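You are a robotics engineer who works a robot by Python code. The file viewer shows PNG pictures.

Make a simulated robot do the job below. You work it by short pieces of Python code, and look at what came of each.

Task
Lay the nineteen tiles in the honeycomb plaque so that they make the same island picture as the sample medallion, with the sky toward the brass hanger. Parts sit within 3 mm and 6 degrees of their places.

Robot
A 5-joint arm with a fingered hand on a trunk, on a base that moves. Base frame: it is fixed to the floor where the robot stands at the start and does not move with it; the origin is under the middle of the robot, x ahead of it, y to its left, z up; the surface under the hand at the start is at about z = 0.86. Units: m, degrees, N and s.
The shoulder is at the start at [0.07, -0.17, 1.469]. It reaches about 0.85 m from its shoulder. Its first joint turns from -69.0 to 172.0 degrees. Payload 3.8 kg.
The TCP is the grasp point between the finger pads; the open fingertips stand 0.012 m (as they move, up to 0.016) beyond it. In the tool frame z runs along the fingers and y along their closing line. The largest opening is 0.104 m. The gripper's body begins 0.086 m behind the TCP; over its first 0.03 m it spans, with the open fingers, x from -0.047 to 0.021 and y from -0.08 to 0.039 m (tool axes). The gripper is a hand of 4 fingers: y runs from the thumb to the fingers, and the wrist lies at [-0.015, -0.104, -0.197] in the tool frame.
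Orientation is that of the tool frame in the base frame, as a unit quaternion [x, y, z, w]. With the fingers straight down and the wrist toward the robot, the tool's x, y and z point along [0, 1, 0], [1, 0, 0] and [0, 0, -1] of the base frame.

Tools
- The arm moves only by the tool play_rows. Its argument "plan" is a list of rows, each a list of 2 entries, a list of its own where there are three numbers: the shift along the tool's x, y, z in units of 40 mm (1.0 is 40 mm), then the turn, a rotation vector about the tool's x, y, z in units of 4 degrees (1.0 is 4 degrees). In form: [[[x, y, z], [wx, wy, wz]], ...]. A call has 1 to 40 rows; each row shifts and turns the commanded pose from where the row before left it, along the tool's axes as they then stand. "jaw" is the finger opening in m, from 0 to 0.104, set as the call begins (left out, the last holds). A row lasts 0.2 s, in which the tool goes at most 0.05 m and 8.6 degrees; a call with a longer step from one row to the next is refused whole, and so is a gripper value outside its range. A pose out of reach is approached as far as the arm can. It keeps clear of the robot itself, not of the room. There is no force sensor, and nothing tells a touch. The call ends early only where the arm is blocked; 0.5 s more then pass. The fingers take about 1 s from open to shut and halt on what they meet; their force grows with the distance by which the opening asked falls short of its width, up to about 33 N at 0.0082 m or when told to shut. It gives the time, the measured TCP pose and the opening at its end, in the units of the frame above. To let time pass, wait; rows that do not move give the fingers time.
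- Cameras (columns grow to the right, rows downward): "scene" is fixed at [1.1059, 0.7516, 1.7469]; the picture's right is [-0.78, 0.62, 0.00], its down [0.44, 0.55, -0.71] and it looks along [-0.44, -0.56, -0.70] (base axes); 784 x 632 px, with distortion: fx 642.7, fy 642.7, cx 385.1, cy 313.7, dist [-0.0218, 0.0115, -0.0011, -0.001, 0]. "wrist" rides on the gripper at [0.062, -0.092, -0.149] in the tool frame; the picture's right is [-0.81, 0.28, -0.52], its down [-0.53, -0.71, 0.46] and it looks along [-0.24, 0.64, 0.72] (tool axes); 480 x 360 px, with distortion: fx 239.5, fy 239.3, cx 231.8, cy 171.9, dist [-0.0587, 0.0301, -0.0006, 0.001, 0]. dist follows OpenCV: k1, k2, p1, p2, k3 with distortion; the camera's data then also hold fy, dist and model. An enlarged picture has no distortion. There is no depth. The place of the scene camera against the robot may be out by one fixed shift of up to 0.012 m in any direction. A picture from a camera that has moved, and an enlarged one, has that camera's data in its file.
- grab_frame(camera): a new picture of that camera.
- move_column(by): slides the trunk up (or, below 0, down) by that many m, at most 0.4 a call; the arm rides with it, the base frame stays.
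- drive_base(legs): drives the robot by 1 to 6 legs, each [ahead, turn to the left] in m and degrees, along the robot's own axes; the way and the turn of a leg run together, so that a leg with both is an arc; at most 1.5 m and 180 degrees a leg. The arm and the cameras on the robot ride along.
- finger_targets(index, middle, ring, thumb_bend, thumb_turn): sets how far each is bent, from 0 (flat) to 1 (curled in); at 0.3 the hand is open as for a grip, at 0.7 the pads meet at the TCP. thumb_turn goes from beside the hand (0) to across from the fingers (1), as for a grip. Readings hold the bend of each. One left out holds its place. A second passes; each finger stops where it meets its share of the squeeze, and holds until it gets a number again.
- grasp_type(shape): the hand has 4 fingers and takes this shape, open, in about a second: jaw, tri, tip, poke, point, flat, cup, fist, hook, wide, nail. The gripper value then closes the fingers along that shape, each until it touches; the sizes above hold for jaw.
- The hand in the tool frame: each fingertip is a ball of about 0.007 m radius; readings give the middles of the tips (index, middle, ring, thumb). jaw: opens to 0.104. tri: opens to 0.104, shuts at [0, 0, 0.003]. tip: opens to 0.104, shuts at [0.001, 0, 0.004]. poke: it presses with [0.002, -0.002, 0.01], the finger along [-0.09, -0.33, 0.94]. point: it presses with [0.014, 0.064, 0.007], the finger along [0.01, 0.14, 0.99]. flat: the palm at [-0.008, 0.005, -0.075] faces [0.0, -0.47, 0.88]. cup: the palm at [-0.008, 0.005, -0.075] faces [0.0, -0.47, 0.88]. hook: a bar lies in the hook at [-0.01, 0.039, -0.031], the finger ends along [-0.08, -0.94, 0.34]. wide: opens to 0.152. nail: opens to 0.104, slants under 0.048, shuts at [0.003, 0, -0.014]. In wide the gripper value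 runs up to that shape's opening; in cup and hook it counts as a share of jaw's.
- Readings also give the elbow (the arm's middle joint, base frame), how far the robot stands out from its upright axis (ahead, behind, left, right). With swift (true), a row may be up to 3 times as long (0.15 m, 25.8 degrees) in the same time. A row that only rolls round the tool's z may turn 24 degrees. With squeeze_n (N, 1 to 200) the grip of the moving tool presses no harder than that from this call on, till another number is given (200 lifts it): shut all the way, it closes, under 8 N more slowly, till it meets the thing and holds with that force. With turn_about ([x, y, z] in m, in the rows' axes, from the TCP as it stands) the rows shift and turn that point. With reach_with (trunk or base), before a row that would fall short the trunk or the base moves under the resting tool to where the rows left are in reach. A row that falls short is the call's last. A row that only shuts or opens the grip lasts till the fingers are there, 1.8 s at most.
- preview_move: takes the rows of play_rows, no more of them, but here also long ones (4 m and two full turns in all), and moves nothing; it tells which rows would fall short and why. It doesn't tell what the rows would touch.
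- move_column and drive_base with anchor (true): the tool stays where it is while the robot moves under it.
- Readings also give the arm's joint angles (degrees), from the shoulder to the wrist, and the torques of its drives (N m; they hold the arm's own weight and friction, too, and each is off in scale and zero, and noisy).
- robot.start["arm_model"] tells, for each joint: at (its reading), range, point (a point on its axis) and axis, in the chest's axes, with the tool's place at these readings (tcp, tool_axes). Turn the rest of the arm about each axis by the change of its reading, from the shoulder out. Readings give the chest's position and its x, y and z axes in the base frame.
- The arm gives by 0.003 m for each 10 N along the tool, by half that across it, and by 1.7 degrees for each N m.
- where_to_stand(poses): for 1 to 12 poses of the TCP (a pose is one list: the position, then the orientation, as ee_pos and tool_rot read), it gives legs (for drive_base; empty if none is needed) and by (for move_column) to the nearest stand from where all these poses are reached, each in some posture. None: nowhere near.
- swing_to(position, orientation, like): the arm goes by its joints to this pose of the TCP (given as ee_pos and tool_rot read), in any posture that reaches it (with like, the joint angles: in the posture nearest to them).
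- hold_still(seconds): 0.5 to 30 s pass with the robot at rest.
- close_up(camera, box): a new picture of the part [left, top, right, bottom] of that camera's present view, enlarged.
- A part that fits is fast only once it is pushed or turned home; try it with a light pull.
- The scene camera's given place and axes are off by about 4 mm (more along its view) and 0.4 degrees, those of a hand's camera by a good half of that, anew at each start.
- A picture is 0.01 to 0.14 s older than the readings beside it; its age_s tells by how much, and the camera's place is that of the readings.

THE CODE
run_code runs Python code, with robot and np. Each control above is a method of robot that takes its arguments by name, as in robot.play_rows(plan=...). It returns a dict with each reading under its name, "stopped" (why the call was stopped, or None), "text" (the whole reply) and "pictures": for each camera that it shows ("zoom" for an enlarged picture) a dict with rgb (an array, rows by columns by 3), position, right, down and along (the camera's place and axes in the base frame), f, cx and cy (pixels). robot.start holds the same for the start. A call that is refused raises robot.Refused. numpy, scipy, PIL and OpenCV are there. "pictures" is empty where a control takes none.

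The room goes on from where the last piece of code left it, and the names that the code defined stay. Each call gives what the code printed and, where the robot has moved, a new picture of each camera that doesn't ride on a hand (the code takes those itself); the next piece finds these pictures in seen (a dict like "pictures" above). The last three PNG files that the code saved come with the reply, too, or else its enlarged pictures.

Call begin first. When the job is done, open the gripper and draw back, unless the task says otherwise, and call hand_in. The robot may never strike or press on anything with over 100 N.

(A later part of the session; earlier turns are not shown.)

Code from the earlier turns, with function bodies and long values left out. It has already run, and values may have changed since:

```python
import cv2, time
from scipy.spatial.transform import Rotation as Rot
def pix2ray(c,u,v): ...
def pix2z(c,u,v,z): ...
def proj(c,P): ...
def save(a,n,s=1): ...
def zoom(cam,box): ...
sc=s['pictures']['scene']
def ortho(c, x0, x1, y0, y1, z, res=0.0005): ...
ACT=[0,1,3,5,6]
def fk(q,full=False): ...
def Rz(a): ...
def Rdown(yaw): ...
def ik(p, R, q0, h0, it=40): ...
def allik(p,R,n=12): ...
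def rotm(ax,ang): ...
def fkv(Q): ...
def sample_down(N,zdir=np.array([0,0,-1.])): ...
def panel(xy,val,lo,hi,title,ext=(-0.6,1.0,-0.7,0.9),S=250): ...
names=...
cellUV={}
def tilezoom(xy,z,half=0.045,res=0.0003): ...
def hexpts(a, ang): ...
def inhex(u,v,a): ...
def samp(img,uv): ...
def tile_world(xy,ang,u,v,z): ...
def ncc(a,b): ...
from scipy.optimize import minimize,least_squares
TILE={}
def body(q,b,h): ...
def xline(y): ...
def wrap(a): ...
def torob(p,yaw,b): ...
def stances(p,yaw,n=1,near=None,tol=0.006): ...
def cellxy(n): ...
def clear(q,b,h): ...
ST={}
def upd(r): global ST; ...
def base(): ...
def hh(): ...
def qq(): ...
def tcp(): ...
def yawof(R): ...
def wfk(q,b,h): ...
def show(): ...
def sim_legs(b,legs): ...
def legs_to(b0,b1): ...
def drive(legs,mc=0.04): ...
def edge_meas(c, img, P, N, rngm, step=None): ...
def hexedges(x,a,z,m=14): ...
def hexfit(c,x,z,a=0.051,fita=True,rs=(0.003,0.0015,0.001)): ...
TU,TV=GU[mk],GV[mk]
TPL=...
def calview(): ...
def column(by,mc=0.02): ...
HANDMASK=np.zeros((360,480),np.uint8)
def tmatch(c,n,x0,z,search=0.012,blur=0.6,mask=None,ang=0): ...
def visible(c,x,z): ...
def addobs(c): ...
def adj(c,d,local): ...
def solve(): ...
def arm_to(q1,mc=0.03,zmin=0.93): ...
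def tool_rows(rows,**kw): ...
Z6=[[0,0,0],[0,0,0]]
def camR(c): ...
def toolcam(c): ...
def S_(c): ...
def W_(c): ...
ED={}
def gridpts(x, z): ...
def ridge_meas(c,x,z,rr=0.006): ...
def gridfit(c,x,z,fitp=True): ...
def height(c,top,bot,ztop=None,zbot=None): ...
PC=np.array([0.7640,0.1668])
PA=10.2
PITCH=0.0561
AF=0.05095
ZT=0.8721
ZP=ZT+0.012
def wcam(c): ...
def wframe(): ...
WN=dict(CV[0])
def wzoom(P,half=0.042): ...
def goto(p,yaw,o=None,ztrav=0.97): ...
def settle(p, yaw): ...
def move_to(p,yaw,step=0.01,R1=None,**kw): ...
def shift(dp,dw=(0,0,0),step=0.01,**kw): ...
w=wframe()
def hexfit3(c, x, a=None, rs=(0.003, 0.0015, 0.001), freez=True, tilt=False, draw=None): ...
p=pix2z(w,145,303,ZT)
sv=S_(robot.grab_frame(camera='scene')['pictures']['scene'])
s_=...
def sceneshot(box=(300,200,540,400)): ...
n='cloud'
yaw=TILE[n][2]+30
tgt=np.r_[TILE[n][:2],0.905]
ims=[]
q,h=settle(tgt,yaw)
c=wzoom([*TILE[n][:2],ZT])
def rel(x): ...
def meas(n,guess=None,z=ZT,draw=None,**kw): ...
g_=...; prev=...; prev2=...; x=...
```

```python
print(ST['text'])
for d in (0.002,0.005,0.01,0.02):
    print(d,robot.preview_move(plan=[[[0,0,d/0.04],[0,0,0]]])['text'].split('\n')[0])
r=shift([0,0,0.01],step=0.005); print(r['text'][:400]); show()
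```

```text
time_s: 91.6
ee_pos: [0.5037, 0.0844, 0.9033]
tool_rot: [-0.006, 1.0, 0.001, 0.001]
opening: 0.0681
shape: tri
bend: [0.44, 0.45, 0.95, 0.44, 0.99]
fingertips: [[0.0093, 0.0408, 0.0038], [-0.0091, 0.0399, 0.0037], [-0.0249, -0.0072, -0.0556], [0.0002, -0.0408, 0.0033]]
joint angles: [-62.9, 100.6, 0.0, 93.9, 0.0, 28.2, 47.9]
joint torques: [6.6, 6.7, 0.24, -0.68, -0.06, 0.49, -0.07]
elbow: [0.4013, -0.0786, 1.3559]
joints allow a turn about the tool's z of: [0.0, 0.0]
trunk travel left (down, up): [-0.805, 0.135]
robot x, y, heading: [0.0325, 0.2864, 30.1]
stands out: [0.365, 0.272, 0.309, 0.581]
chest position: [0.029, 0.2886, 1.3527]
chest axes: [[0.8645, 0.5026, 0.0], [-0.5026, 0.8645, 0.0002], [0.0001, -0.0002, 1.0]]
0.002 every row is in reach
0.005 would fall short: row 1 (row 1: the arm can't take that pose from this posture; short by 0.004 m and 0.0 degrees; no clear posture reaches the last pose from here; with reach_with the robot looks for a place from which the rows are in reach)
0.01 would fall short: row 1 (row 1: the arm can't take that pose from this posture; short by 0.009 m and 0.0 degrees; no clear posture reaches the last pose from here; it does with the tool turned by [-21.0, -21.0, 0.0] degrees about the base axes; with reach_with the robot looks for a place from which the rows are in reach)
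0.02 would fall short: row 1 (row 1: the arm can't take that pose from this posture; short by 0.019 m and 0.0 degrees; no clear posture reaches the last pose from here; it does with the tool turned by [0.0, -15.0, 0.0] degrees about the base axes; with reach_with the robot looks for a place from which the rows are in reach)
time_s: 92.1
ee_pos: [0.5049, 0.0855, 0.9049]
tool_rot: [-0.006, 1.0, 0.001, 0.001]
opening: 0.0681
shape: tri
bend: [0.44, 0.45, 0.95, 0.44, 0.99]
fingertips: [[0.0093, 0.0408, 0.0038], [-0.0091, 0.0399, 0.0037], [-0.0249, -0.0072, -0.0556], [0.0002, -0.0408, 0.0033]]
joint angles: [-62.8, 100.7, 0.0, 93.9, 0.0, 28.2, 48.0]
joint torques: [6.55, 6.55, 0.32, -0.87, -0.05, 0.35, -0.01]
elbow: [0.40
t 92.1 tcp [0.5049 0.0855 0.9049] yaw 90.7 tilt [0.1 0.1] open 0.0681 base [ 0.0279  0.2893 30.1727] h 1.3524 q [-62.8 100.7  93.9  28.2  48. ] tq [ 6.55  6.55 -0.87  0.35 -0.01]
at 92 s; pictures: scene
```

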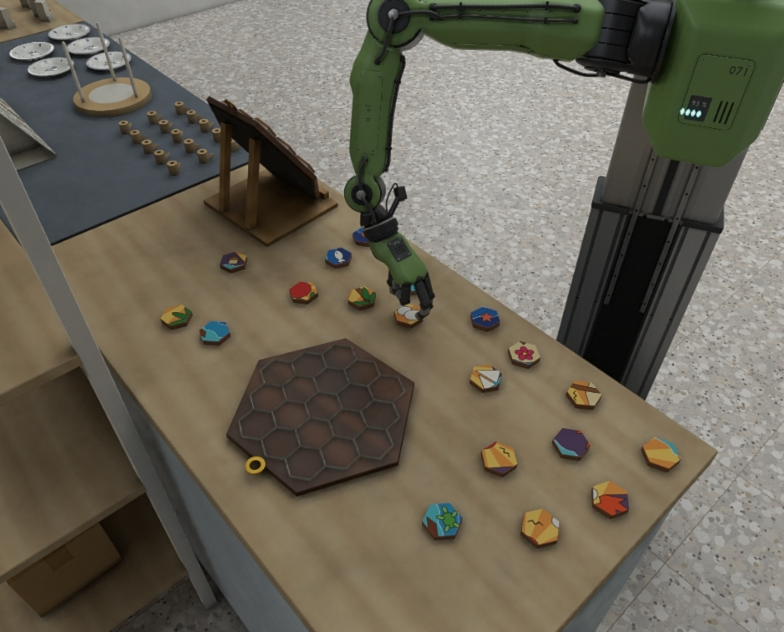

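```python
def adjust(dxy,dyaw=0,dtilt=(0,0),**kw):
    b=base(); q0=qq(); h0=hh(); p0,R0=wfk(q0,b,h0)
    dw=np.radians([dtilt[0],dtilt[1],dyaw]); R1=Rot.from_rotvec(dw).as_matrix()@R0; p1=p0+[dxy[0],dxy[1],0]
    q1,h1,e=ik(Rz(-b[2])@(p1-[b[0],b[1],0]),Rz(-b[2])@R1,q0,h0); assert e<1e-4,('ik',e,q1)
    dz=h0-h1
    if dz<-0.002: column(-dz)
    shift([dxy[0],dxy[1],dz],dw,step=0.005,**kw)
    return dz if dz>=-0.002 else 0
q,h=settle(tgt,yaw); arm_to(q,zmin=0.89); show()
for k in range(3):
    x,g_=meas('cloud'); print((rel(x)*1000).round(2),round(wrap(x[2]+30-yawof(tcp()[1])),2),g_)
    if k<2: print(adjust(x[:2]-tcp()[0][:2],wrap(x[2]+30-yawof(tcp()[1]))))
column(-(rel(x)[2]-0.004))
for k in range(9):
    x,g_=meas('cloud',draw='a.png'); print(k,(rel(x)*1000).round(2),g_,tcp()[0],hh(),np.array(ST['joint torques'])[ACT],np.array(ST['fingertips'])[[0,1,3],2],ST['opening'])
    if k>1 and prev-rel(x)[2]<0.0004 and prev2-rel(x)[2]<0.0013: break
    prev2=prev if k else 1; prev=rel(x)[2]
    if k<8: column(-0.001)
```

```text
t 92.5 tcp [0.5048 0.0855 0.9047] yaw 90.7 tilt [0.1 0.1] open 0.0681 base [ 0.0279  0.2892 30.1727] h 1.3522 q [-62.8 100.7  93.9  28.2  48. ] tq [ 6.49  7.23 -0.98  0.46 -0.03]
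[-0.9   0.32 33.09] -0.33 [18 13 18 14  2 18]
0.0004181656896165009
[ 0.63  0.19 33.92] 0.18 [18 13 18 15  7 18]
-0.00018836509328612472
[ 0.2  -0.21 33.65] 0.07 [18 13 18 15  4 18]
0 [ 0.08 -1.12  3.79] [17 13 18 15  0  2] [0.5059 0.086  0.8766] 1.3226 [ 6.04  6.39 -1.02  0.35 -0.06] [0.0038 0.0037 0.0033] 0.0681
1 [-0.04 -0.85  3.55] [17 13 18 15  0  2] [0.5058 0.0858 0.8764] 1.3226 [ 5.77  6.31 -0.84  0.43  0.01] [0.0038 0.0037 0.0033] 0.0681
2 [ 0.   -0.6   2.36] [17 13 18 15  0  2] [0.5064 0.0863 0.875 ] 1.3212 [ 6.68  7.19 -0.92  0.46  0.05] [0.0038 0.0037 0.0033] 0.0681
3 [-0.06 -0.72  1.04] [17 13 18 15  0  1] [0.5062 0.0856 0.8738] 1.3194 [ 6.01  6.48 -1.04  0.34 -0.05] [0.0038 0.0037 0.0033] 0.0681
4 [-0.44 -0.78 -0.39] [15 13 18 14  0  0] [0.5047 0.0854 0.8726] 1.3191 [ 6.88  6.47 -1.55  0.41  0.03] [0.0038 0.0037 0.0033] 0.0681
5 [-0.28 -0.85 -0.56] [16 13 18 14  0  0] [0.5049 0.0856 0.8723] 1.3166 [ 6.42  6.18 -1.02  0.1  -0.12] [0.0038 0.0037 0.0033] 0.0677
6 [-0.22 -0.86 -0.53] [15 13 18 14  0  0] [0.505  0.0857 0.8723] 1.3166 [ 5.56  6.76 -1.34  0.03 -0.06] [0.0029 0.0037 0.0033] 0.0657
at 98 s; pictures: scene, a.png
```

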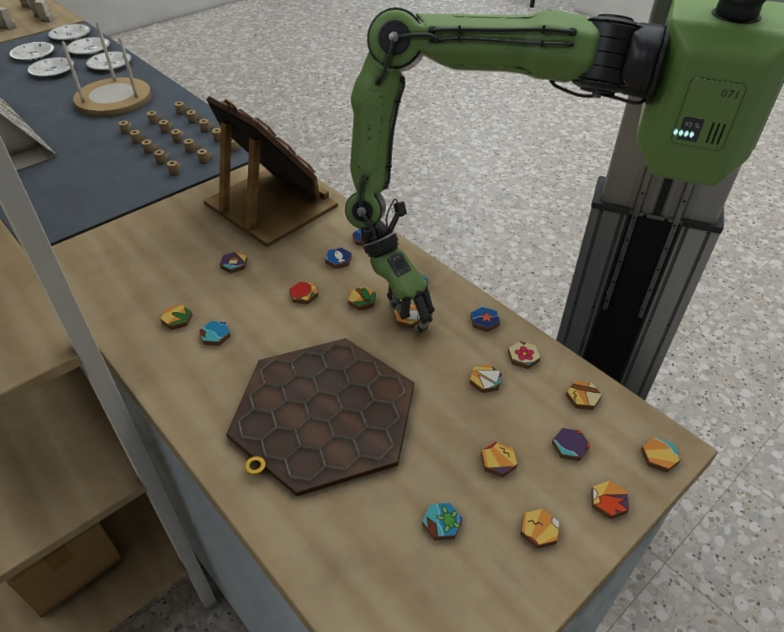

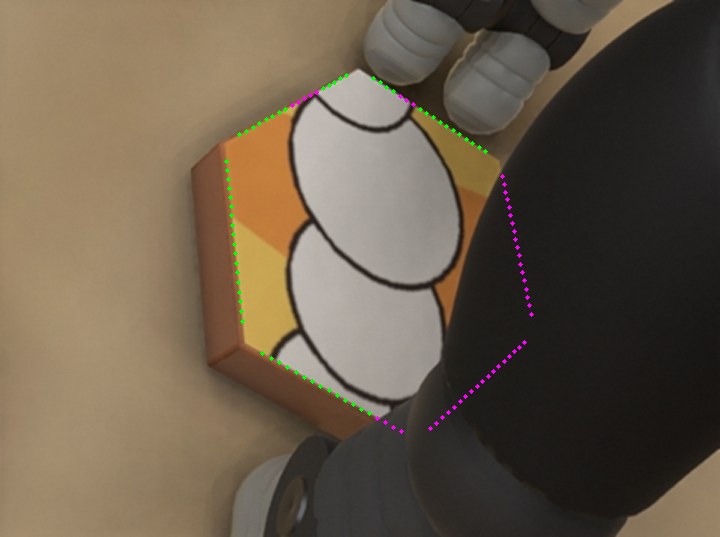

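```python
column(0.004); x,g_=meas('cloud'); print(rel(x)*1000)
for k in range(3):
    if abs(rel(x)[2]-0.0007)<0.0005: break
    column(-(rel(x)[2]-0.0007)); x,g_=meas('cloud'); print(rel(x)*1000)
tool_rows([Z6],jaw=0.0,squeeze_n=8); print(ST['opening'],ST['fingertips'],ST['time_s'])
x,g_,i1=meas('cloud',draw=True,tilt=True); print(rel(x)*1000,x,g_)
column(0.02); print(ST['opening'],ST['fingertips'])
x,g_,i2=meas('cloud',z=ZT+0.02,draw=True,tilt=True); print(rel(x)*1000,x,g_)
save(np.hstack([i1,i2]),'a.png')
c=proj(S_(sc),tcp()[0]); save(zoom('scene',[c[0]-40,c[1]-35,c[0]+40,c[1]+30])['rgb'],'b.png')
```

```text
[ 0.0321 -0.394   1.3477]
[-0.1059 -0.6727  1.203 ]
[-0.0305 -0.6672  1.1635]
0.0493 [[0.0084, 0.0284, 0.0034], [-0.009, 0.0295, 0.0037], [-0.0249, -0.0072, -0.0556], [-0.0002, -0.0357, 0.0029]] 101.3
[-2.5505  3.8027 12.4411] [ 0.5082  0.0899 58.8786  0.8613  6.3402  1.2689] [ 5 14 18  3  0  1]
0.046 [[0.0084, 0.0284, 0.0034], [-0.0081, 0.029, 0.0045], [-0.0245, -0.0062, -0.0635], [0.0005, -0.033, 0.0028]]
[ 0.5283 -3.4063  0.9499] [ 0.5042  0.0839 58.9817  0.8919 -1.6615 -0.1811] [ 1 13 18  6  0  0]
at 102 s; pictures: scene, a.png, b.png
```

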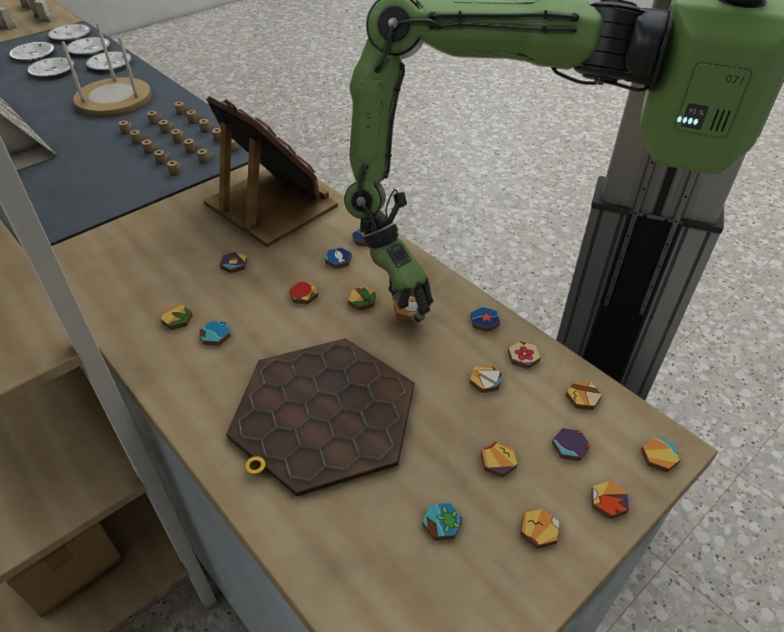

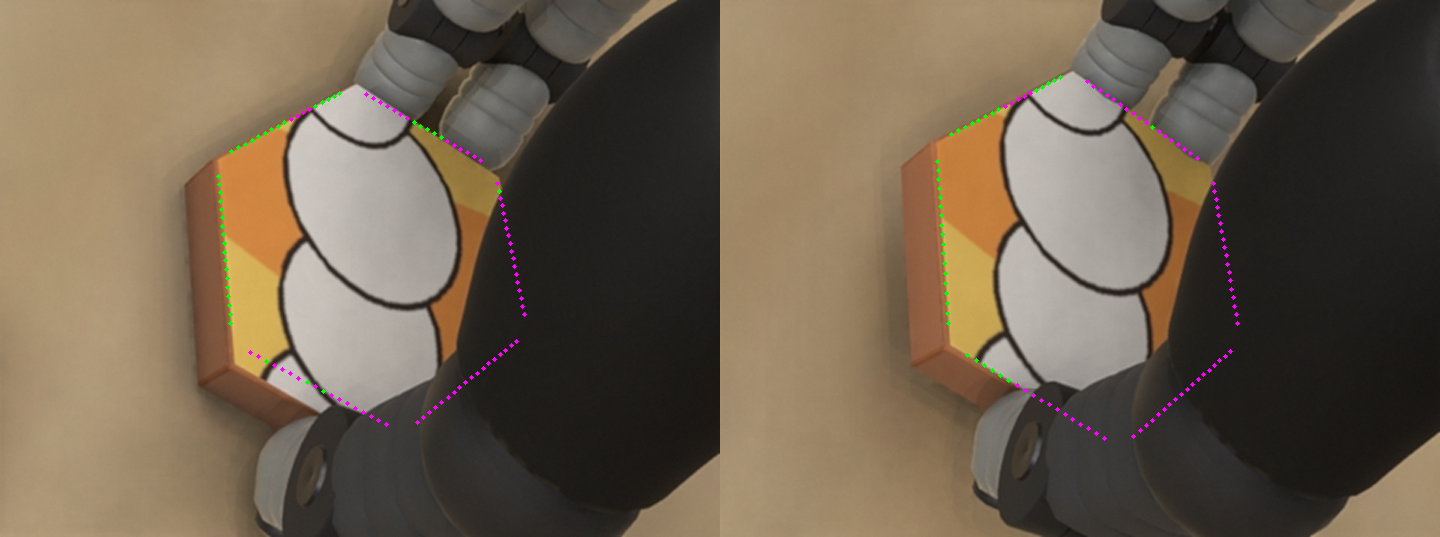

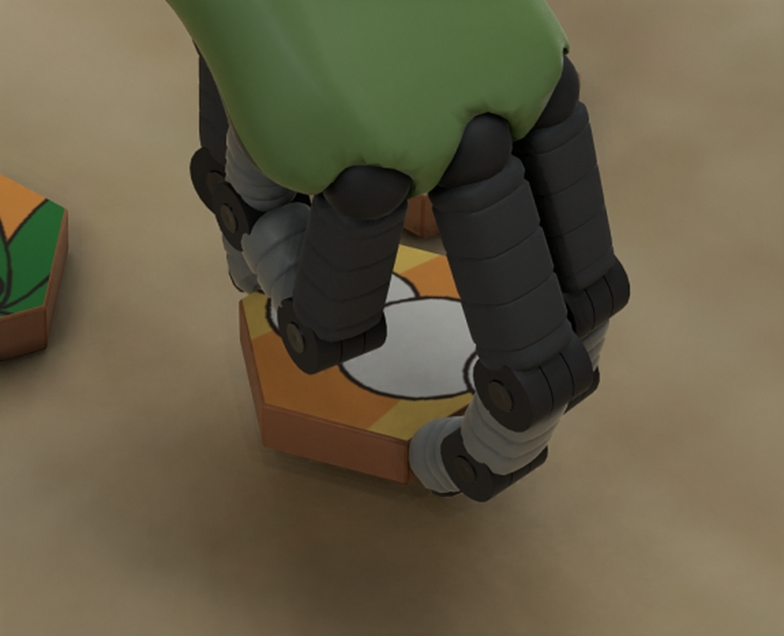

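```python
TT={}
for n_ in names: TT[n_]=TPL[n_]
def handpix(v):
    s_=(v.max(1)-v.min(1))/(v.max(1)+1); return (v.max(1)<48)|((s_<0.22)&(v.max(1)<110))
def photofit(c,n,x,tilt=True,edges=True):
    x=np.r_[np.array(x,float),np.zeros(6-len(x))]
    def pts_(x,u=TU,v=TV):
        P=tile_world(x[:2],x[2],u,v,x[3]); P[:,2]+=(P[:,:2]-x[:2])@np.radians(x[4:6]); return P
    ppm=np.linalg.norm(np.diff(proj(c,[[x[0],x[1],x[3]],np.array([x[0],x[1],x[3]])+0.001*c['right']]),axis=0))
    T=TPL[n]; hgt,wid=c['rgb'].shape[:2]
    raw=c['rgb'].astype(np.float32)
    hm=handpix(cv2.GaussianBlur(raw,(0,0),1).reshape(-1,3)).reshape(hgt,wid).astype(np.uint8)
    hm=cv2.morphologyEx(hm,cv2.MORPH_OPEN,np.ones((int(2.5*ppm),)*2,np.uint8)); hm=cv2.dilate(hm,np.ones((int(3*ppm),)*2,np.uint8))
    hm[:2]=1;hm[-2:]=1;hm[:,:2]=1;hm[:,-2:]=1
    for blur,fz,ft in ((1.5,0,0),(0.7,1,0),(0.4,1,tilt)):
        im=cv2.GaussianBlur(raw,(0,0),blur*ppm); sc_=np.array([.001,.001,1,.001*fz,ft,ft])
        for rep in range(2):
            uv=proj(c,pts_(x)); k=hm[np.clip(uv[:,1].astype(int),0,hgt-1),np.clip(uv[:,0].astype(int),0,wid-1)]==0
            A=np.c_[T[k],np.ones(k.sum()),T[k].mean(1)*TU[k]*30,T[k].mean(1)*TV[k]*30]; pinv=np.linalg.pinv(A)
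            def f(u):
                v=samp2(im,proj(c,pts_(x+u*sc_,TU[k],TV[k]))); return np.r_[(v-A@(pinv@v)).ravel(),u*1.0]
            o=least_squares(f,np.zeros(6),loss='cauchy',f_scale=8,diff_step=None,max_nfev=12,jac=lambda u:np.stack([(f(u+e*0.05)-f(u-e*0.05))/0.1 for e in np.eye(6)],1)); x=x+o.x*sc_
    return x,k.mean(),np.sqrt(np.mean(o.fun**2))
def samp2(im,uv):
    h_,w_=im.shape[:2]; u=np.clip(uv[:,0],0,w_-1.001); v=np.clip(uv[:,1],0,h_-1.001); i=v.astype(int); j=u.astype(int); a=(v-i)[:,None]; b=(u-j)[:,None]
    return (im[i,j]*(1-b)+im[i,j+1]*b)*(1-a)+(im[i+1,j]*(1-b)+im[i+1,j+1]*b)*a
def overlay(c,x,col=(0,255,0),im=None,a=None):
    im=cv2.resize(c['rgb'],None,fx=1.5,fy=1.5,interpolation=cv2.INTER_CUBIC) if im is None else im
    P=np.c_[hexpts(a or AF,x[2])+x[:2],np.full(6,x[3])]
    if len(x)>4: P[:,2]+=(P[:,:2]-x[:2])@np.radians(x[4:6])
    cv2.polylines(im,[np.round((proj(c,P)*1.5+.25)*16).astype(np.int32)],True,col,1,cv2.LINE_AA,4); return im
HELD={}
def inhand(n):
    p,R=tcp(); P=p+R@HELD['r']; ang=yawof(R)+HELD['a']
    c=wzoom(P,0.045)
    x1,fr,e=photofit(c,n,[P[0],P[1],ang,P[2]])
    x2,g_=hexfit3(c,x1[:4],rs=(0.0012,0.001))
    x0,_,e0=photofit(c,n,x1[:4],tilt=False)
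    print(' in hand: photo',(rel(x1)*1000).round(1),'tilt',x1[4:].round(1),'flat',(rel(x0)*1000).round(1),'edge',(rel(x2)*1000).round(1),g_,'ang',round(wrap(x0[2]-yawof(R)),1),round(wrap(x2[2]-yawof(R)),1),'vis',round(fr,2),round(e,1),'open',ST['opening'])
    return c,x0,x1,x2
HELD=dict(n='cloud',r=np.array([0,-0.003,0.001]),a=-30)
t0=time.time(); c,x0,x1,x2=inhand('cloud'); print(time.time()-t0)
HELD['r']=rel(x0); HELD['a']=wrap(x0[2]-yawof(tcp()[1]))
i1=overlay(c,x1)
def tcp_for(xy,ang,ztop):
    yaw=ang-HELD['a']; return np.r_[xy,ztop]-Rdown(yaw)@HELD['r'],yaw
tgt,yaw=tcp_for(cellxy('cloud'),PA,ZP+0.03)
o=goto(tgt,yaw); print(o); q,h=settle(tgt,yaw); arm_to(q); column(h-hh()); show(); print(tgt,yaw)
c,x0,x1,x2=inhand('cloud'); save(np.hstack([i1,overlay(c,x1)]),'a.png')
w=wframe(); save(w['rgb'],'w.png',2)
```

```text
in hand: photo [-0.  -2.6  2.2] tilt [-1.7  0.1] flat [-0.3 -2.   3.1] edge [ 0.8 -4.1 -0.9] [ 0 14 18  6  0  0] ang -31.7 -31.9 vis 0.8 5.4 open 0.046
4.786581993103027
{'b': array([ 0.0394,  0.0551, 71.6741]), 'q': array([-58.9707,  96.8587,   0.    ,  44.8278,   0.    ,  27.6681, 121.7553]), 'h': np.float64(1.2582526360142952), 'S': np.float64(0.013777900150937628), 'ce': np.float64(0.1698628914130899)}
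t 115.0 tcp [0.8702 0.1307 0.9199] yaw 41.8 tilt [-0.1  0. ] open 0.0461 base [ 0.0409  0.06   71.9836] h 1.2659 q [-58.7  95.8  44.9  27.5 120.9] tq [ 5.43  9.82 -4.39 -0.42 -0.07]
[0.8708 0.1304 0.9172] 41.89377575818516
 in hand: photo [-0.6 -2.9  2. ] tilt [ 0.6 -0.6] flat [-0.5 -3.2  1.7] edge [-0.  -3.6  1.2] [ 1 10 18  6  0  0] ang -31.6 -31.9 vis 0.79 5.8 open 0.0461
at 115 s; pictures: scene, a.png, w.png
```

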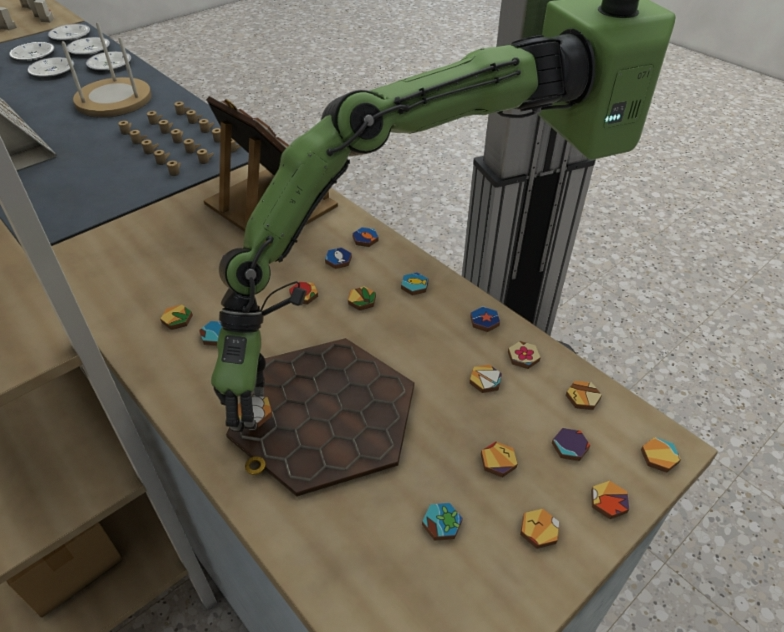

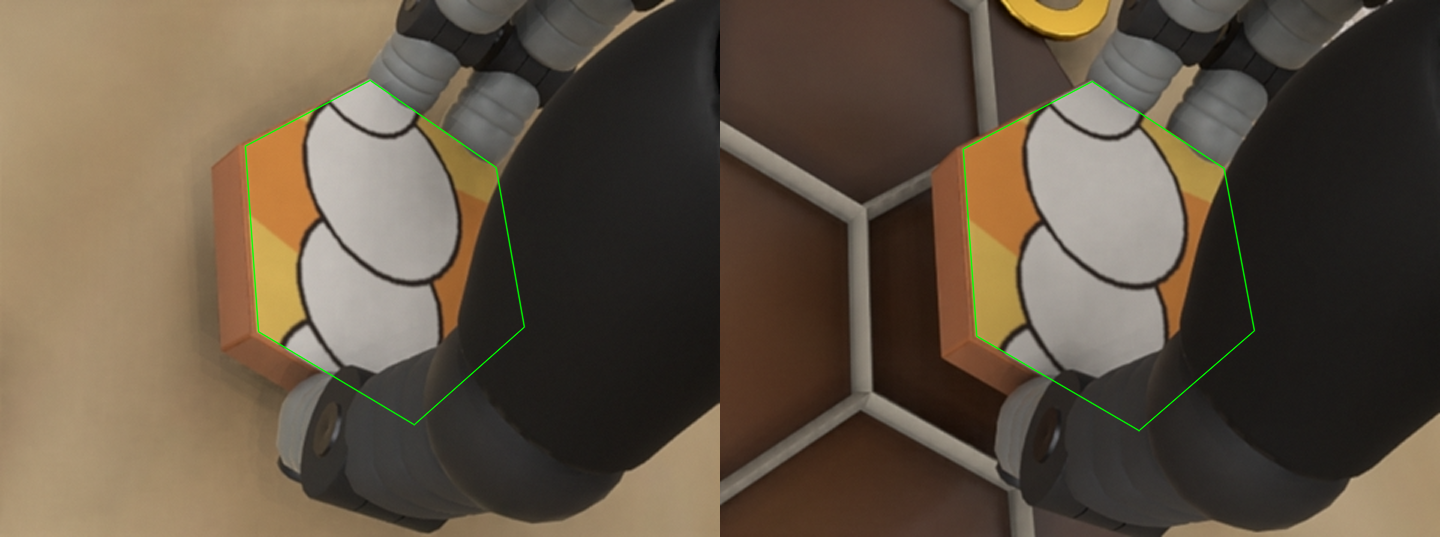

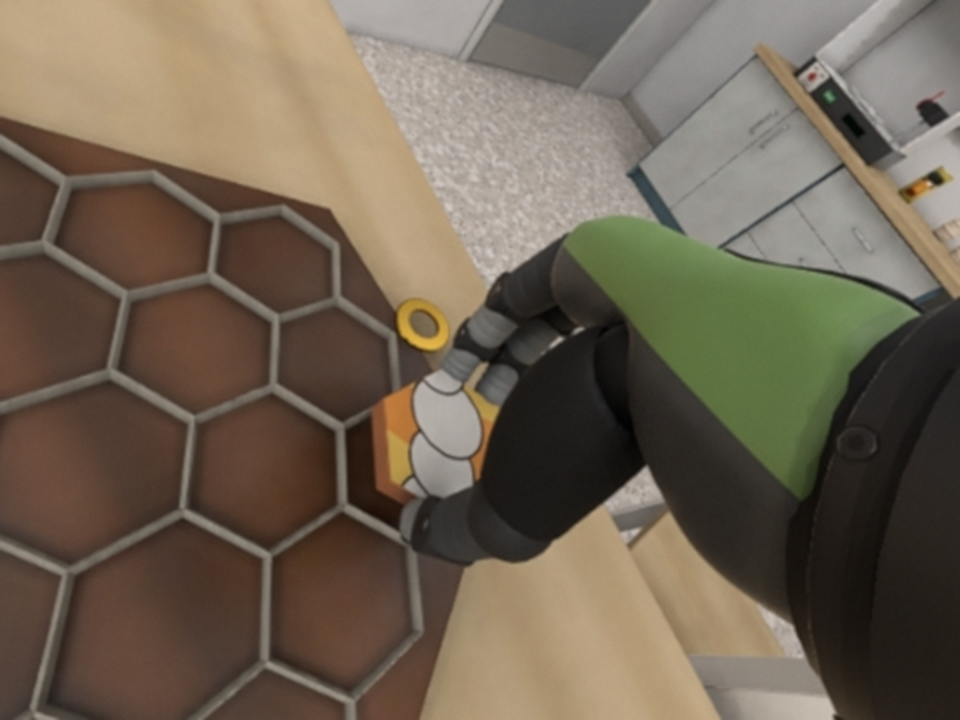

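```python
PLACED={}
EKEY=[]
for m,nn in ED.values():
    adjn=[n_ for n_ in names if np.linalg.norm(cellUV[n_]-m)<0.51]; EKEY+= [adjn]*4
def gridpose(c):
    x=np.array([*PC,PA,PITCH]); z=0.876
    free=np.array([not any(a in PLACED for a in k) for k in EKEY])
    for it in range(4):
        Q,ok,wid,N=ridge_meas(c,x,z,0.007); uv=proj(c,Q); ok=ok&free&(np.linalg.norm(Q-c['position'],axis=1)<0.27)
        if c['f']<250: ok&=cv2.dilate(HANDMASK,np.ones((9,9),np.uint8))[np.clip(uv[:,1].astype(int),0,359),np.clip(uv[:,0].astype(int),0,479)]==0
        if ok.sum()<8: return None
        d=Q-c['position']
        def f(u):
            zz=z+u[3]/1000; Qz=c['position']+d*((zz-c['position'][2])/d[:,2])[:,None]
            return np.r_[np.sum((gridpts(x+[u[0]/1000,u[1]/1000,u[2],0],zz)[0]-Qz)*N,1)[ok]*1000,(zz-0.876)*1000*0.2]
        o=least_squares(f,np.zeros(4),loss='cauchy',f_scale=0.3); x+=[o.x[0]/1000,o.x[1]/1000,o.x[2],0]; z+=o.x[3]/1000
    return x,z,ok.sum()
def scenezoom(P,w=45):
    c=proj(S_(sc),P); return S_(zoom('scene',[c[0]-w,c[1]-w*0.8,c[0]+w,c[1]+w*0.8]))
print(gridpose(w))
p,R=tcp(); P=p+R@[-0.0003,-0.0033,0.0014]; cs=scenezoom(P); print(P)
xs,fr,e=photofit(cs,'cloud',[P[0],P[1],PA,P[2]],tilt=False); print(xs,fr,e)
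def tri(c1,P1,c2,P2):
    A=np.zeros((3,3));b=np.zeros(3)
    for c_,P_ in((c1,P1),(c2,P2)):
        d=P_-c_['position'];d/=np.linalg.norm(d);M=np.eye(3)-np.outer(d,d);A+=M;b+=M@P_
    X=np.linalg.solve(A,b); d=P1-c1['position'];d/=np.linalg.norm(d); e=X-P1; return X,2*np.linalg.norm(e-d*(e@d))
print(tri(cs,xs[[0,1,3]],c,x0[[0,1,3]]),cellxy('cloud'))
save(overlay(cs,xs),'a.png')
```

```text
(array([ 0.7624,  0.1677, 10.141 ,  0.0561]), np.float64(0.8775573105542347), np.int64(118))
[0.8679 0.1283 0.9185]
[0.8676 0.1238 9.9384 0.9127 0.     0.    ] 0.47401660050523275 4.6788591394289485
(array([0.8688, 0.128 , 0.9177]), np.float64(0.0008401092689907444)) [0.8696 0.1288]
at 115 s; pictures: a.png
```

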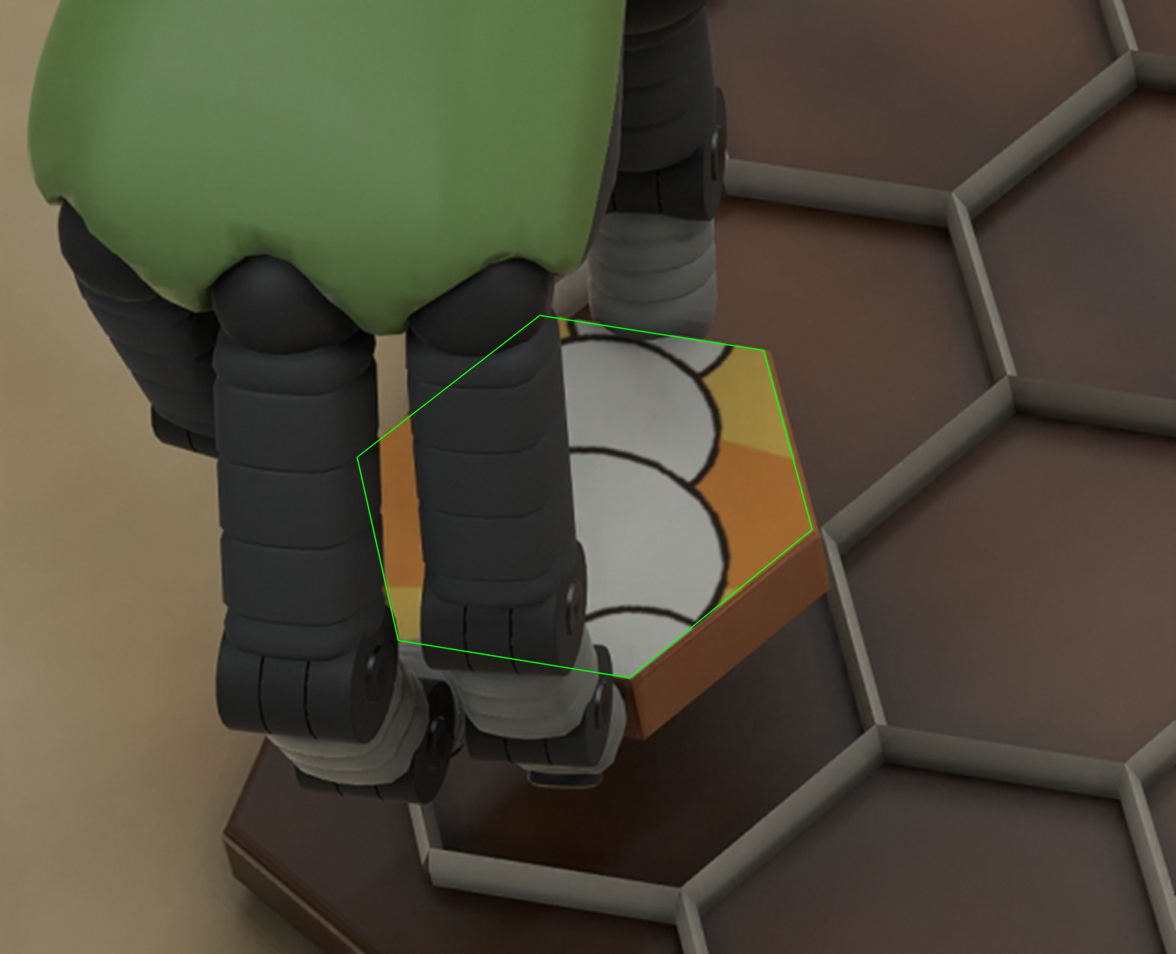

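```python
HELD['r']=np.array([-0.0003,-0.0033,0.0014]); HELD['a']=-31.7
def heldpose(): p,R=tcp(); return p+R@HELD['r'],yawof(R)+HELD['a']
def cellerr(n):
    w=wframe(); g=gridpose(w); x,z,k=g
    cw=tile_world(x[:2],x[2],[cellUV[n][0]*PITCH],[cellUV[n][1]*PITCH],z+0.008)[0]
    P,a=heldpose(); print(' cell-tile mm',((cw-P)*1000).round(1),'deg',round(wrap(x[2]-a),2),'n',k,'| by reading',((np.r_[cellxy(n),ZP]-P)*1000).round(1))
    return cw-P,wrap(x[2]-a)
d,a=cellerr('cloud'); column(d[2]+0.014); d,a=cellerr('cloud')
if np.linalg.norm(d[:2])>0.0006: adjust(d[:2],a); d,a=cellerr('cloud')
column(d[2]+0.0045); d,a=cellerr('cloud'); print(ST['joint torques'],ST['opening'])
c,x0,x1,x2=inhand('cloud'); i1=overlay(c,x1)
tool_rows([Z6],jaw=0.062); print(ST['opening'],ST['fingertips'])
column(0.03)
x,g_,i2=meas('cloud',guess=[*cellxy('cloud'),PA],z=ZP,draw=True,tilt=True); print(x,g_,cellxy('cloud'))
save(np.hstack([i1,i2]),'a.png')
```

```text
cell-tile mm [ -0.    1.3 -33. ] deg -0.0 n 118 | by reading [  1.6   0.5 -34.4]
 cell-tile mm [  0.2   1.3 -13.7] deg -0.01 n 108 | by reading [  1.6   1.3 -13.5]
 cell-tile mm [  0.1   0.3 -13.1] deg 0.11 n 108 | by reading [  1.5  -0.8 -13.2]
 cell-tile mm [-0.7 -0.4 -5.1] deg -0.01 n 100 | by reading [-0.1 -0.8 -5.8]
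[5.18, 10.22, 0.21, -4.16, -0.09, -0.47, -0.03] 0.0466
 in hand: photo [-0.4 -2.7  1.8] tilt [ 1.  -1.2] flat [-0.2 -3.2  1.1] edge [ 0.1 -3.1  1.6] [ 0  3 18  6  0  1] ang -30.5 -30.6 vis 0.79 6.2 open 0.0466
0.0615 [[0.0095, 0.0382, 0.0037], [-0.0091, 0.0384, 0.0027], [-0.0246, -0.0074, -0.0563], [-0.001, -0.0389, 0.0035]]
[ 0.8686  0.1304 10.5048  0.8862 -0.0463 -0.1039] [ 8  6 18 13  0  9] [0.8696 0.1288]
at 120 s; pictures: scene, a.png
```

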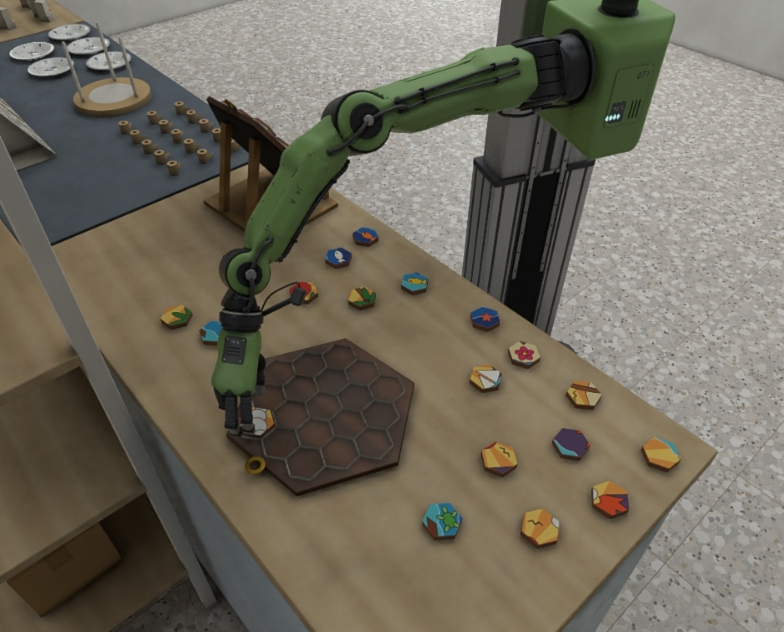

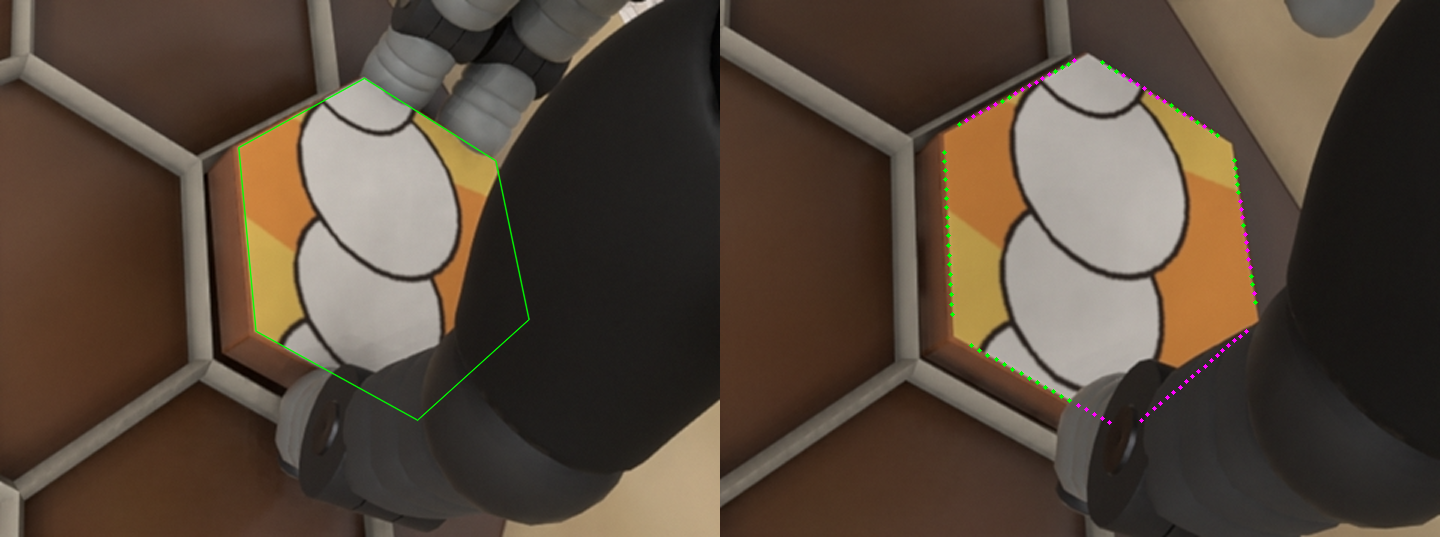

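```python
PLACED['cloud']=np.r_[cellxy('cloud'),PA]
AXS=(-19.8,40.2,100.2)
def nbrs(n,yaw):
    a=np.radians(yaw-PA); d=np.array([-np.sin(a),np.cos(a)])
    return [m for m in names for s_ in (1,-1) if np.linalg.norm(cellUV[m]-cellUV[n]-s_*d)<0.1]
OPT={}
for n in names:
    OPT[n]={}
    for y in AXS:
        a=stances([*cellxy(n),0.89],y)
        if a and a[0]['S']>0.0115:
            b=stances([*TILE[n][:2],0.873],y-PA+TILE[n][2]); OPT[n][y]=bool(b and b[0]['S']>0.0115)
    print(n,OPT[n])
NB={(n,y):frozenset(nbrs(n,y)) for n in names for y in OPT[n]}
beam={frozenset(['cloud']):(0,[])}
for step in range(18):
    nb={}
    for S,(cst,seq) in beam.items():
        for n in names:
            if n in S: continue
            cc,y=min(((1.0 if NB[n,y]&S else 0)+(0 if d else 1.2)+(0 if y==40.2 else 0.05),y) for y,d in OPT[n].items())
            k=S|{n}
            if k not in nb or nb[k][0]>cst+cc: nb[k]=(cst+cc,seq+[(n,y,len(NB[n,y]&S))])
    beam=nb
print(list(beam.values()))
```

```text
leaf {40.2: True}
birdcloud {40.2: False}
cloud {40.2: True}
palm {40.2: True}
sun {40.2: True}
bird2 {40.2: False}
volcano {40.2: False}
trunk {40.2: True, 100.2: True}
rays {40.2: True, 100.2: True}
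sail {40.2: False, 100.2: True}
purple {40.2: False, 100.2: False}
hut {40.2: False}
flower {-19.8: True, 40.2: True, 100.2: False}
hull {-19.8: False, 40.2: True, 100.2: False}
turtle {-19.8: False, 40.2: True, 100.2: True}
yfish {-19.8: True, 40.2: True, 100.2: True}
star {-19.8: True, 40.2: False, 100.2: True}
ofish {-19.8: False, 40.2: False, 100.2: False}
wfish {-19.8: True, 40.2: True, 100.2: False}
[(12.45, [('leaf', 40.2, 0), ('birdcloud', 40.2, 0), ('palm', 40.2, 0), ('sun', 40.2, 1), ('hull', 40.2, 0), ('star', 100.2, 0), ('ofish', -19.8, 0), ('turtle', 40.2, 0), ('sail', 100.2, 0), ('purple', 40.2, 0), ('bird2', 40.2, 2), ('yfish', -19.8, 0), ('hut', 40.2, 0), ('volcano', 40.2, 2), ('trunk', 40.2, 0), ('flower', -19.8, 0), ('rays', 40.2, 2), ('wfish', 40.2, 1)])]
at 120 s; pictures: none, as the robot has not moved
```

```python
ORDER=list(beam.values())[0][1]
def arrive(tgt,yaw,o=None,ztrav=0.97):
    o=goto(tgt,yaw,o,ztrav); q,h=settle(tgt,yaw); arm_to(q,mc=0.015); column(h-hh(),mc=0.012); return o
def locate(n,z=ZT,g=None):
    g=TILE[n] if g is None else g
    c=wzoom([g[0],g[1],z],0.05); x,fr,e=photofit(c,n,[g[0],g[1],g[2],z],tilt=False)
    assert e<14 and fr>0.5 and abs(x[3]-z)<0.006,('tile not found',x,fr,e)
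    x2,g_=hexfit3(c,x[:4],rs=(0.0015,0.001))
    if (g_>=8).sum()>=4 and np.linalg.norm(x2[[0,1,3]]-x[[0,1,3]])<0.004: x=x2
    else: print(' (edge fit weak)',g_)
    return x,c
def pick(n,yaw,o=None):
    global HELD
    off=wrap(yaw-TILE[n][2]); off=30+60*round((off-30)/60)
    if abs(ST['opening']-0.068)>0.004: tool_rows([Z6],jaw=0.067)
    arrive(np.r_[TILE[n][:2],0.905],TILE[n][2]+off,o); grab(n,off)
GY=-0.0015
def grab(n,off):
    global HELD
    for k in range(3):
        x,c=locate(n); p,R=tcp(); d=x[:2]-(p+R@[0,GY,0])[:2]; a=wrap(x[2]+off-yawof(R)); TILE[n]=x[:3]
        if np.linalg.norm(d)<0.001 and abs(a)<1: break
        if k<2: adjust(d,a)
    assert np.linalg.norm(d)<0.0025,d
    column(-(rel(x)[2]-0.005),mc=0.008); x,c=locate(n)
    for k in range(3):
        e=rel(x)[2]-0.0010
        if abs(e)<0.0005: break
        column(-e,mc=0.008); x,c=locate(n)
    r0=rel(x); print(n,'before grip',(r0*1000).round(1),'z',tcp()[0][2])
    tool_rows([Z6],jaw=0.0,squeeze_n=8); upd(robot.hold_still(seconds=0.5))
    column(0.025,mc=0.008)
    HELD=dict(n=n,r=np.array([0,-0.003,r0[2]]),a=-off,z0=r0[2]); return checkhand()
def checkhand():
    n=HELD['n']; assert 0.043<ST['opening']<0.053,('opening',ST['opening'])
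    c,x0,x1,x2=inhand(n); r=rel(x0); cp=toolcam(WN)['position']; 
    assert abs(r[2]-HELD['z0'])<0.005 and np.abs(x1[4:]).max()<7,('odd hold',r,x1)
    z=0.65*HELD['z0']+0.35*r[2]; HELD['r']=cp+(r-cp)*(z-cp[2])/(r[2]-cp[2]); HELD['a']=wrap(x0[2]-yawof(tcp()[1])); HELD['im']=overlay(c,x1)
def cellerr(n,tiles=True):
    w=wframe(); g=gridpose(w); est=[];wt=[];txt=''
    c0=np.r_[cellxy(n),ZP]
    if g is not None and g[2]>=14:
        x,z,k=g; est.append(np.r_[tile_world(x[:2],x[2],[cellUV[n][0]*PITCH],[cellUV[n][1]*PITCH],z+0.008)[0]-c0,x[2]-PA]); wt.append(min(k,80)/25); txt+='ridges %d %s '%(k,(est[-1]*[1e3,1e3,1e3,1]).round(1))
    if tiles and sum(wt)<2.4:
        P,_=heldpose(); hp=proj(w,P)
        cand=[m for m in PLACED if visible(w,PLACED[m],ZP) and np.linalg.norm(proj(w,[*PLACED[m][:2],ZP])-hp)>62]
        for m in sorted(cand,key=lambda m:np.linalg.norm(PLACED[m][:2]-(P[:2]+w['position'][:2])/2))[:3]:
            x,g_=hexfit3(wzoom([*PLACED[m][:2],ZP]),photofit(wzoom([*PLACED[m][:2],ZP]),m,[*PLACED[m],ZP],tilt=False)[0][:4],rs=(0.0012,0.001))
            e=np.r_[x[:2]-PLACED[m][:2],x[3]-ZP,0]
            if (g_>=8).sum()>=4 and np.abs(e[:3]).max()<0.005: est.append(e); wt.append(1); txt+='%s %s '%(m,(e[:3]*1e3).round(1))
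    est.append(np.zeros(4)); wt.append(0.5)
    e=np.average(est,0,wt); P,a=heldpose(); d=c0+e[:3]-P
    print(' cell-tile mm',(d*1000).round(1),'deg',round(wrap(PA+e[3]-a),1),'|',txt)
    return d,wrap(PA+e[3]-a)
def lay(n,o=None):
    tgt,yaw=tcp_for(cellxy(n),PA,ZP+0.03); blocked=[m for m in nbrs(n,yaw) if m in PLACED]
    arrive(tgt,yaw,o); checkhand(); set_in(n,blocked)
def set_in(n,blocked):
    d,a=cellerr(n)
    if np.linalg.norm(d[:2])>0.0015: adjust(d[:2],a); d,a=cellerr(n)
    column(d[2]+(0.015 if blocked else 0.013))
    for k in range(4):
        d,a=cellerr(n)
        if np.linalg.norm(d[:2])<0.0008 and abs(a)<1: break
        if k<3: adjust(d[:2],a)
    assert np.linalg.norm(d[:2])<0.0016,d
    top=(0.0115-HELD['z0']) if blocked else 0.0052
    column(d[2]+top); d,a=cellerr(n)
    if -d[2]-top>0.0009: column(d[2]+top); d,a=cellerr(n)
    assert np.linalg.norm(d[:2])<0.002,d
    i1=wzoom(heldpose()[0],0.05)['rgb']
    tool_rows([Z6],jaw=0.060); column(0.032)
    c=wzoom([*cellxy(n),ZP],0.05); x1,fr,e=photofit(c,n,[*cellxy(n),PA,ZP]); x,g_=hexfit3(c,x1[:4],rs=(0.0012,0.001),tilt=True)
    print(n,'LAID blocked',blocked,'photo',((x1[[0,1,3]]-[*cellxy(n),ZP])*1000).round(1),round(x1[2]-PA,1),'tilt',x1[4:].round(1),'edge',((x[[0,1,3]]-[*cellxy(n),ZP])*1000).round(1),x[4:].round(1),g_)
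    PLACED[n]=np.r_[cellxy(n),PA]; UNSEEN.add(n)
    save(np.hstack([cv2.resize(i1,(720,540)),cv2.resize(overlay(c,x1),(720,540))]),'lay_%s.png'%n)
UNSEEN={'cloud'}
def survey(ns=None):
    for m in list(UNSEEN if ns is None else ns):
        c=scenezoom([*cellxy(m),ZP],40); x,s_=tmatch(c,m,[*cellxy(m),PA],ZP,0.0,blur=2)
        if s_<0.93: print(' scene:',m,'hidden or off',round(s_,2)); continue
        x,g_=hexfit3(c,[*x,ZP],rs=(0.0012,0.001),freez=False); PLACED[m]=x[:3]+[0.0001,0.0006,0]; UNSEEN.discard(m)
        print(' scene:',m,((PLACED[m][:2]-cellxy(m))*1000).round(1),round(x[2]-PA,1),round(s_,3))
def pyaw(n,y): return wrap(y-PA+TILE[n][2])
pick('leaf',pyaw('leaf',40.2)); show(); survey(); save(HELD['im'],'a.png')
```

```text
leaf before grip [-0.4 -1.9  0.7] z 0.8732
 in hand: photo [-0.5 -1.   1. ] tilt [-1.  -1.6] flat [-0.8 -0.7  1.5] edge [-0.4 -0.8  1.5] [ 0 18 18  6  0  0] ang -28.8 -29.2 vis 0.8 6.1 open 0.0471
t 134.9 tcp [ 0.8572 -0.1976  0.896 ] yaw 10.9 tilt [-0.2  0.1] open 0.0471 base [ 0.0414 -0.0588 70.8457] h 1.3123 q [-63.4  80.4  41.5  16.7 132.8] tq [-0.08 10.   -5.2  -0.38  0.02]
 scene: cloud [-0.2 -0.5] 0.4 0.989
at 135 s; pictures: scene, a.png
```

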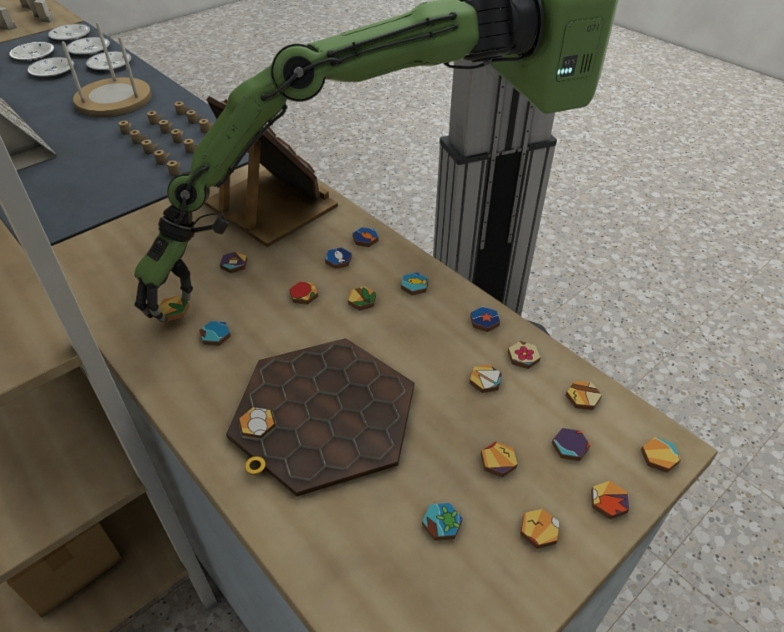

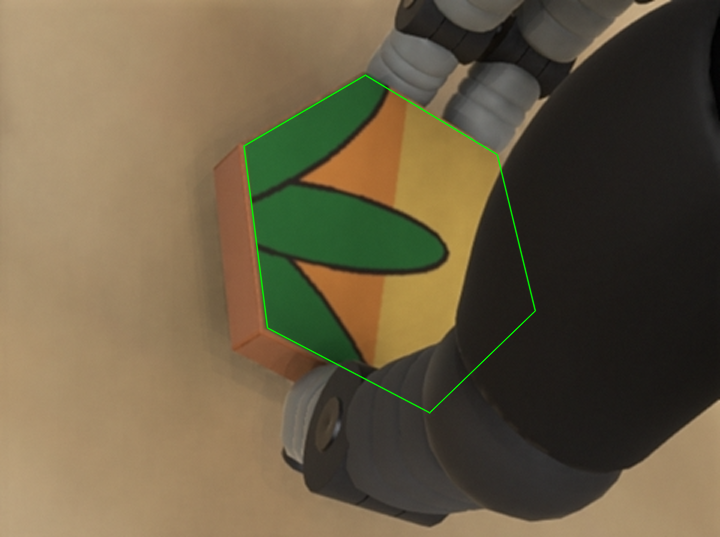

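```python
t0=time.time(); lay('leaf'); pick('palm',pyaw('palm',40.2)); survey(); print(time.time()-t0)
```

```text
in hand: photo [-1.1  0.2  2.7] tilt [ 1.2 -2. ] flat [-0.8 -0.5  1.5] edge [-0.5 -0.2  2.2] [ 0 14 18  6  0  1] ang -28.6 -28.2 vis 0.81 6.8 open 0.0469
 cell-tile mm [ -2.6  -0.7 -30. ] deg -0.1 | ridges 59 [-0.3  0.3 -0.5  0.1] 
 cell-tile mm [  0.4   1.1 -30.2] deg -0.0 | ridges 60 [-1.2  0.4  0.5  0.1] 
 cell-tile mm [  0.5   0.9 -13.2] deg -0.1 | ridges 60 [-1.1  0.8  0.1  0.1] 
 cell-tile mm [ -0.2   0.3 -13.7] deg -0.1 | ridges 60 [-1.7  0.5  0.4  0.2] 
 cell-tile mm [-0.2  0.3 -6. ] deg -0.1 | ridges 58 [-0.9 -0.1  1.6  0.2] 
leaf LAID blocked [] photo [ 0.  -0.2 -0.5] -0.1 tilt [ 0.8 -1.6] edge [-2.8 -0.3  4.6] [-2.2 -0.5] [15 16 18 12  1 18]
 (edge fit weak) [ 2 18 14 14  0  0]
 (edge fit weak) [ 4 18 14 13  0  0]
palm before grip [-1.5 -0.3  1. ] z 0.8712
 in hand: photo [-1.6 -1.1  0.6] tilt [ 0.8 -0.1] flat [-1.7 -0.8  1.2] edge [-1.4 -1.6 -0.1] [ 3 18 17  6  0  0] ang -29.5 -30.4 vis 0.76 4.8 open 0.0473
 scene: leaf [-0.9 -1.1] 0.1 0.997
57.97223520278931
at 166 s; pictures: scene, lay_leaf.png
```

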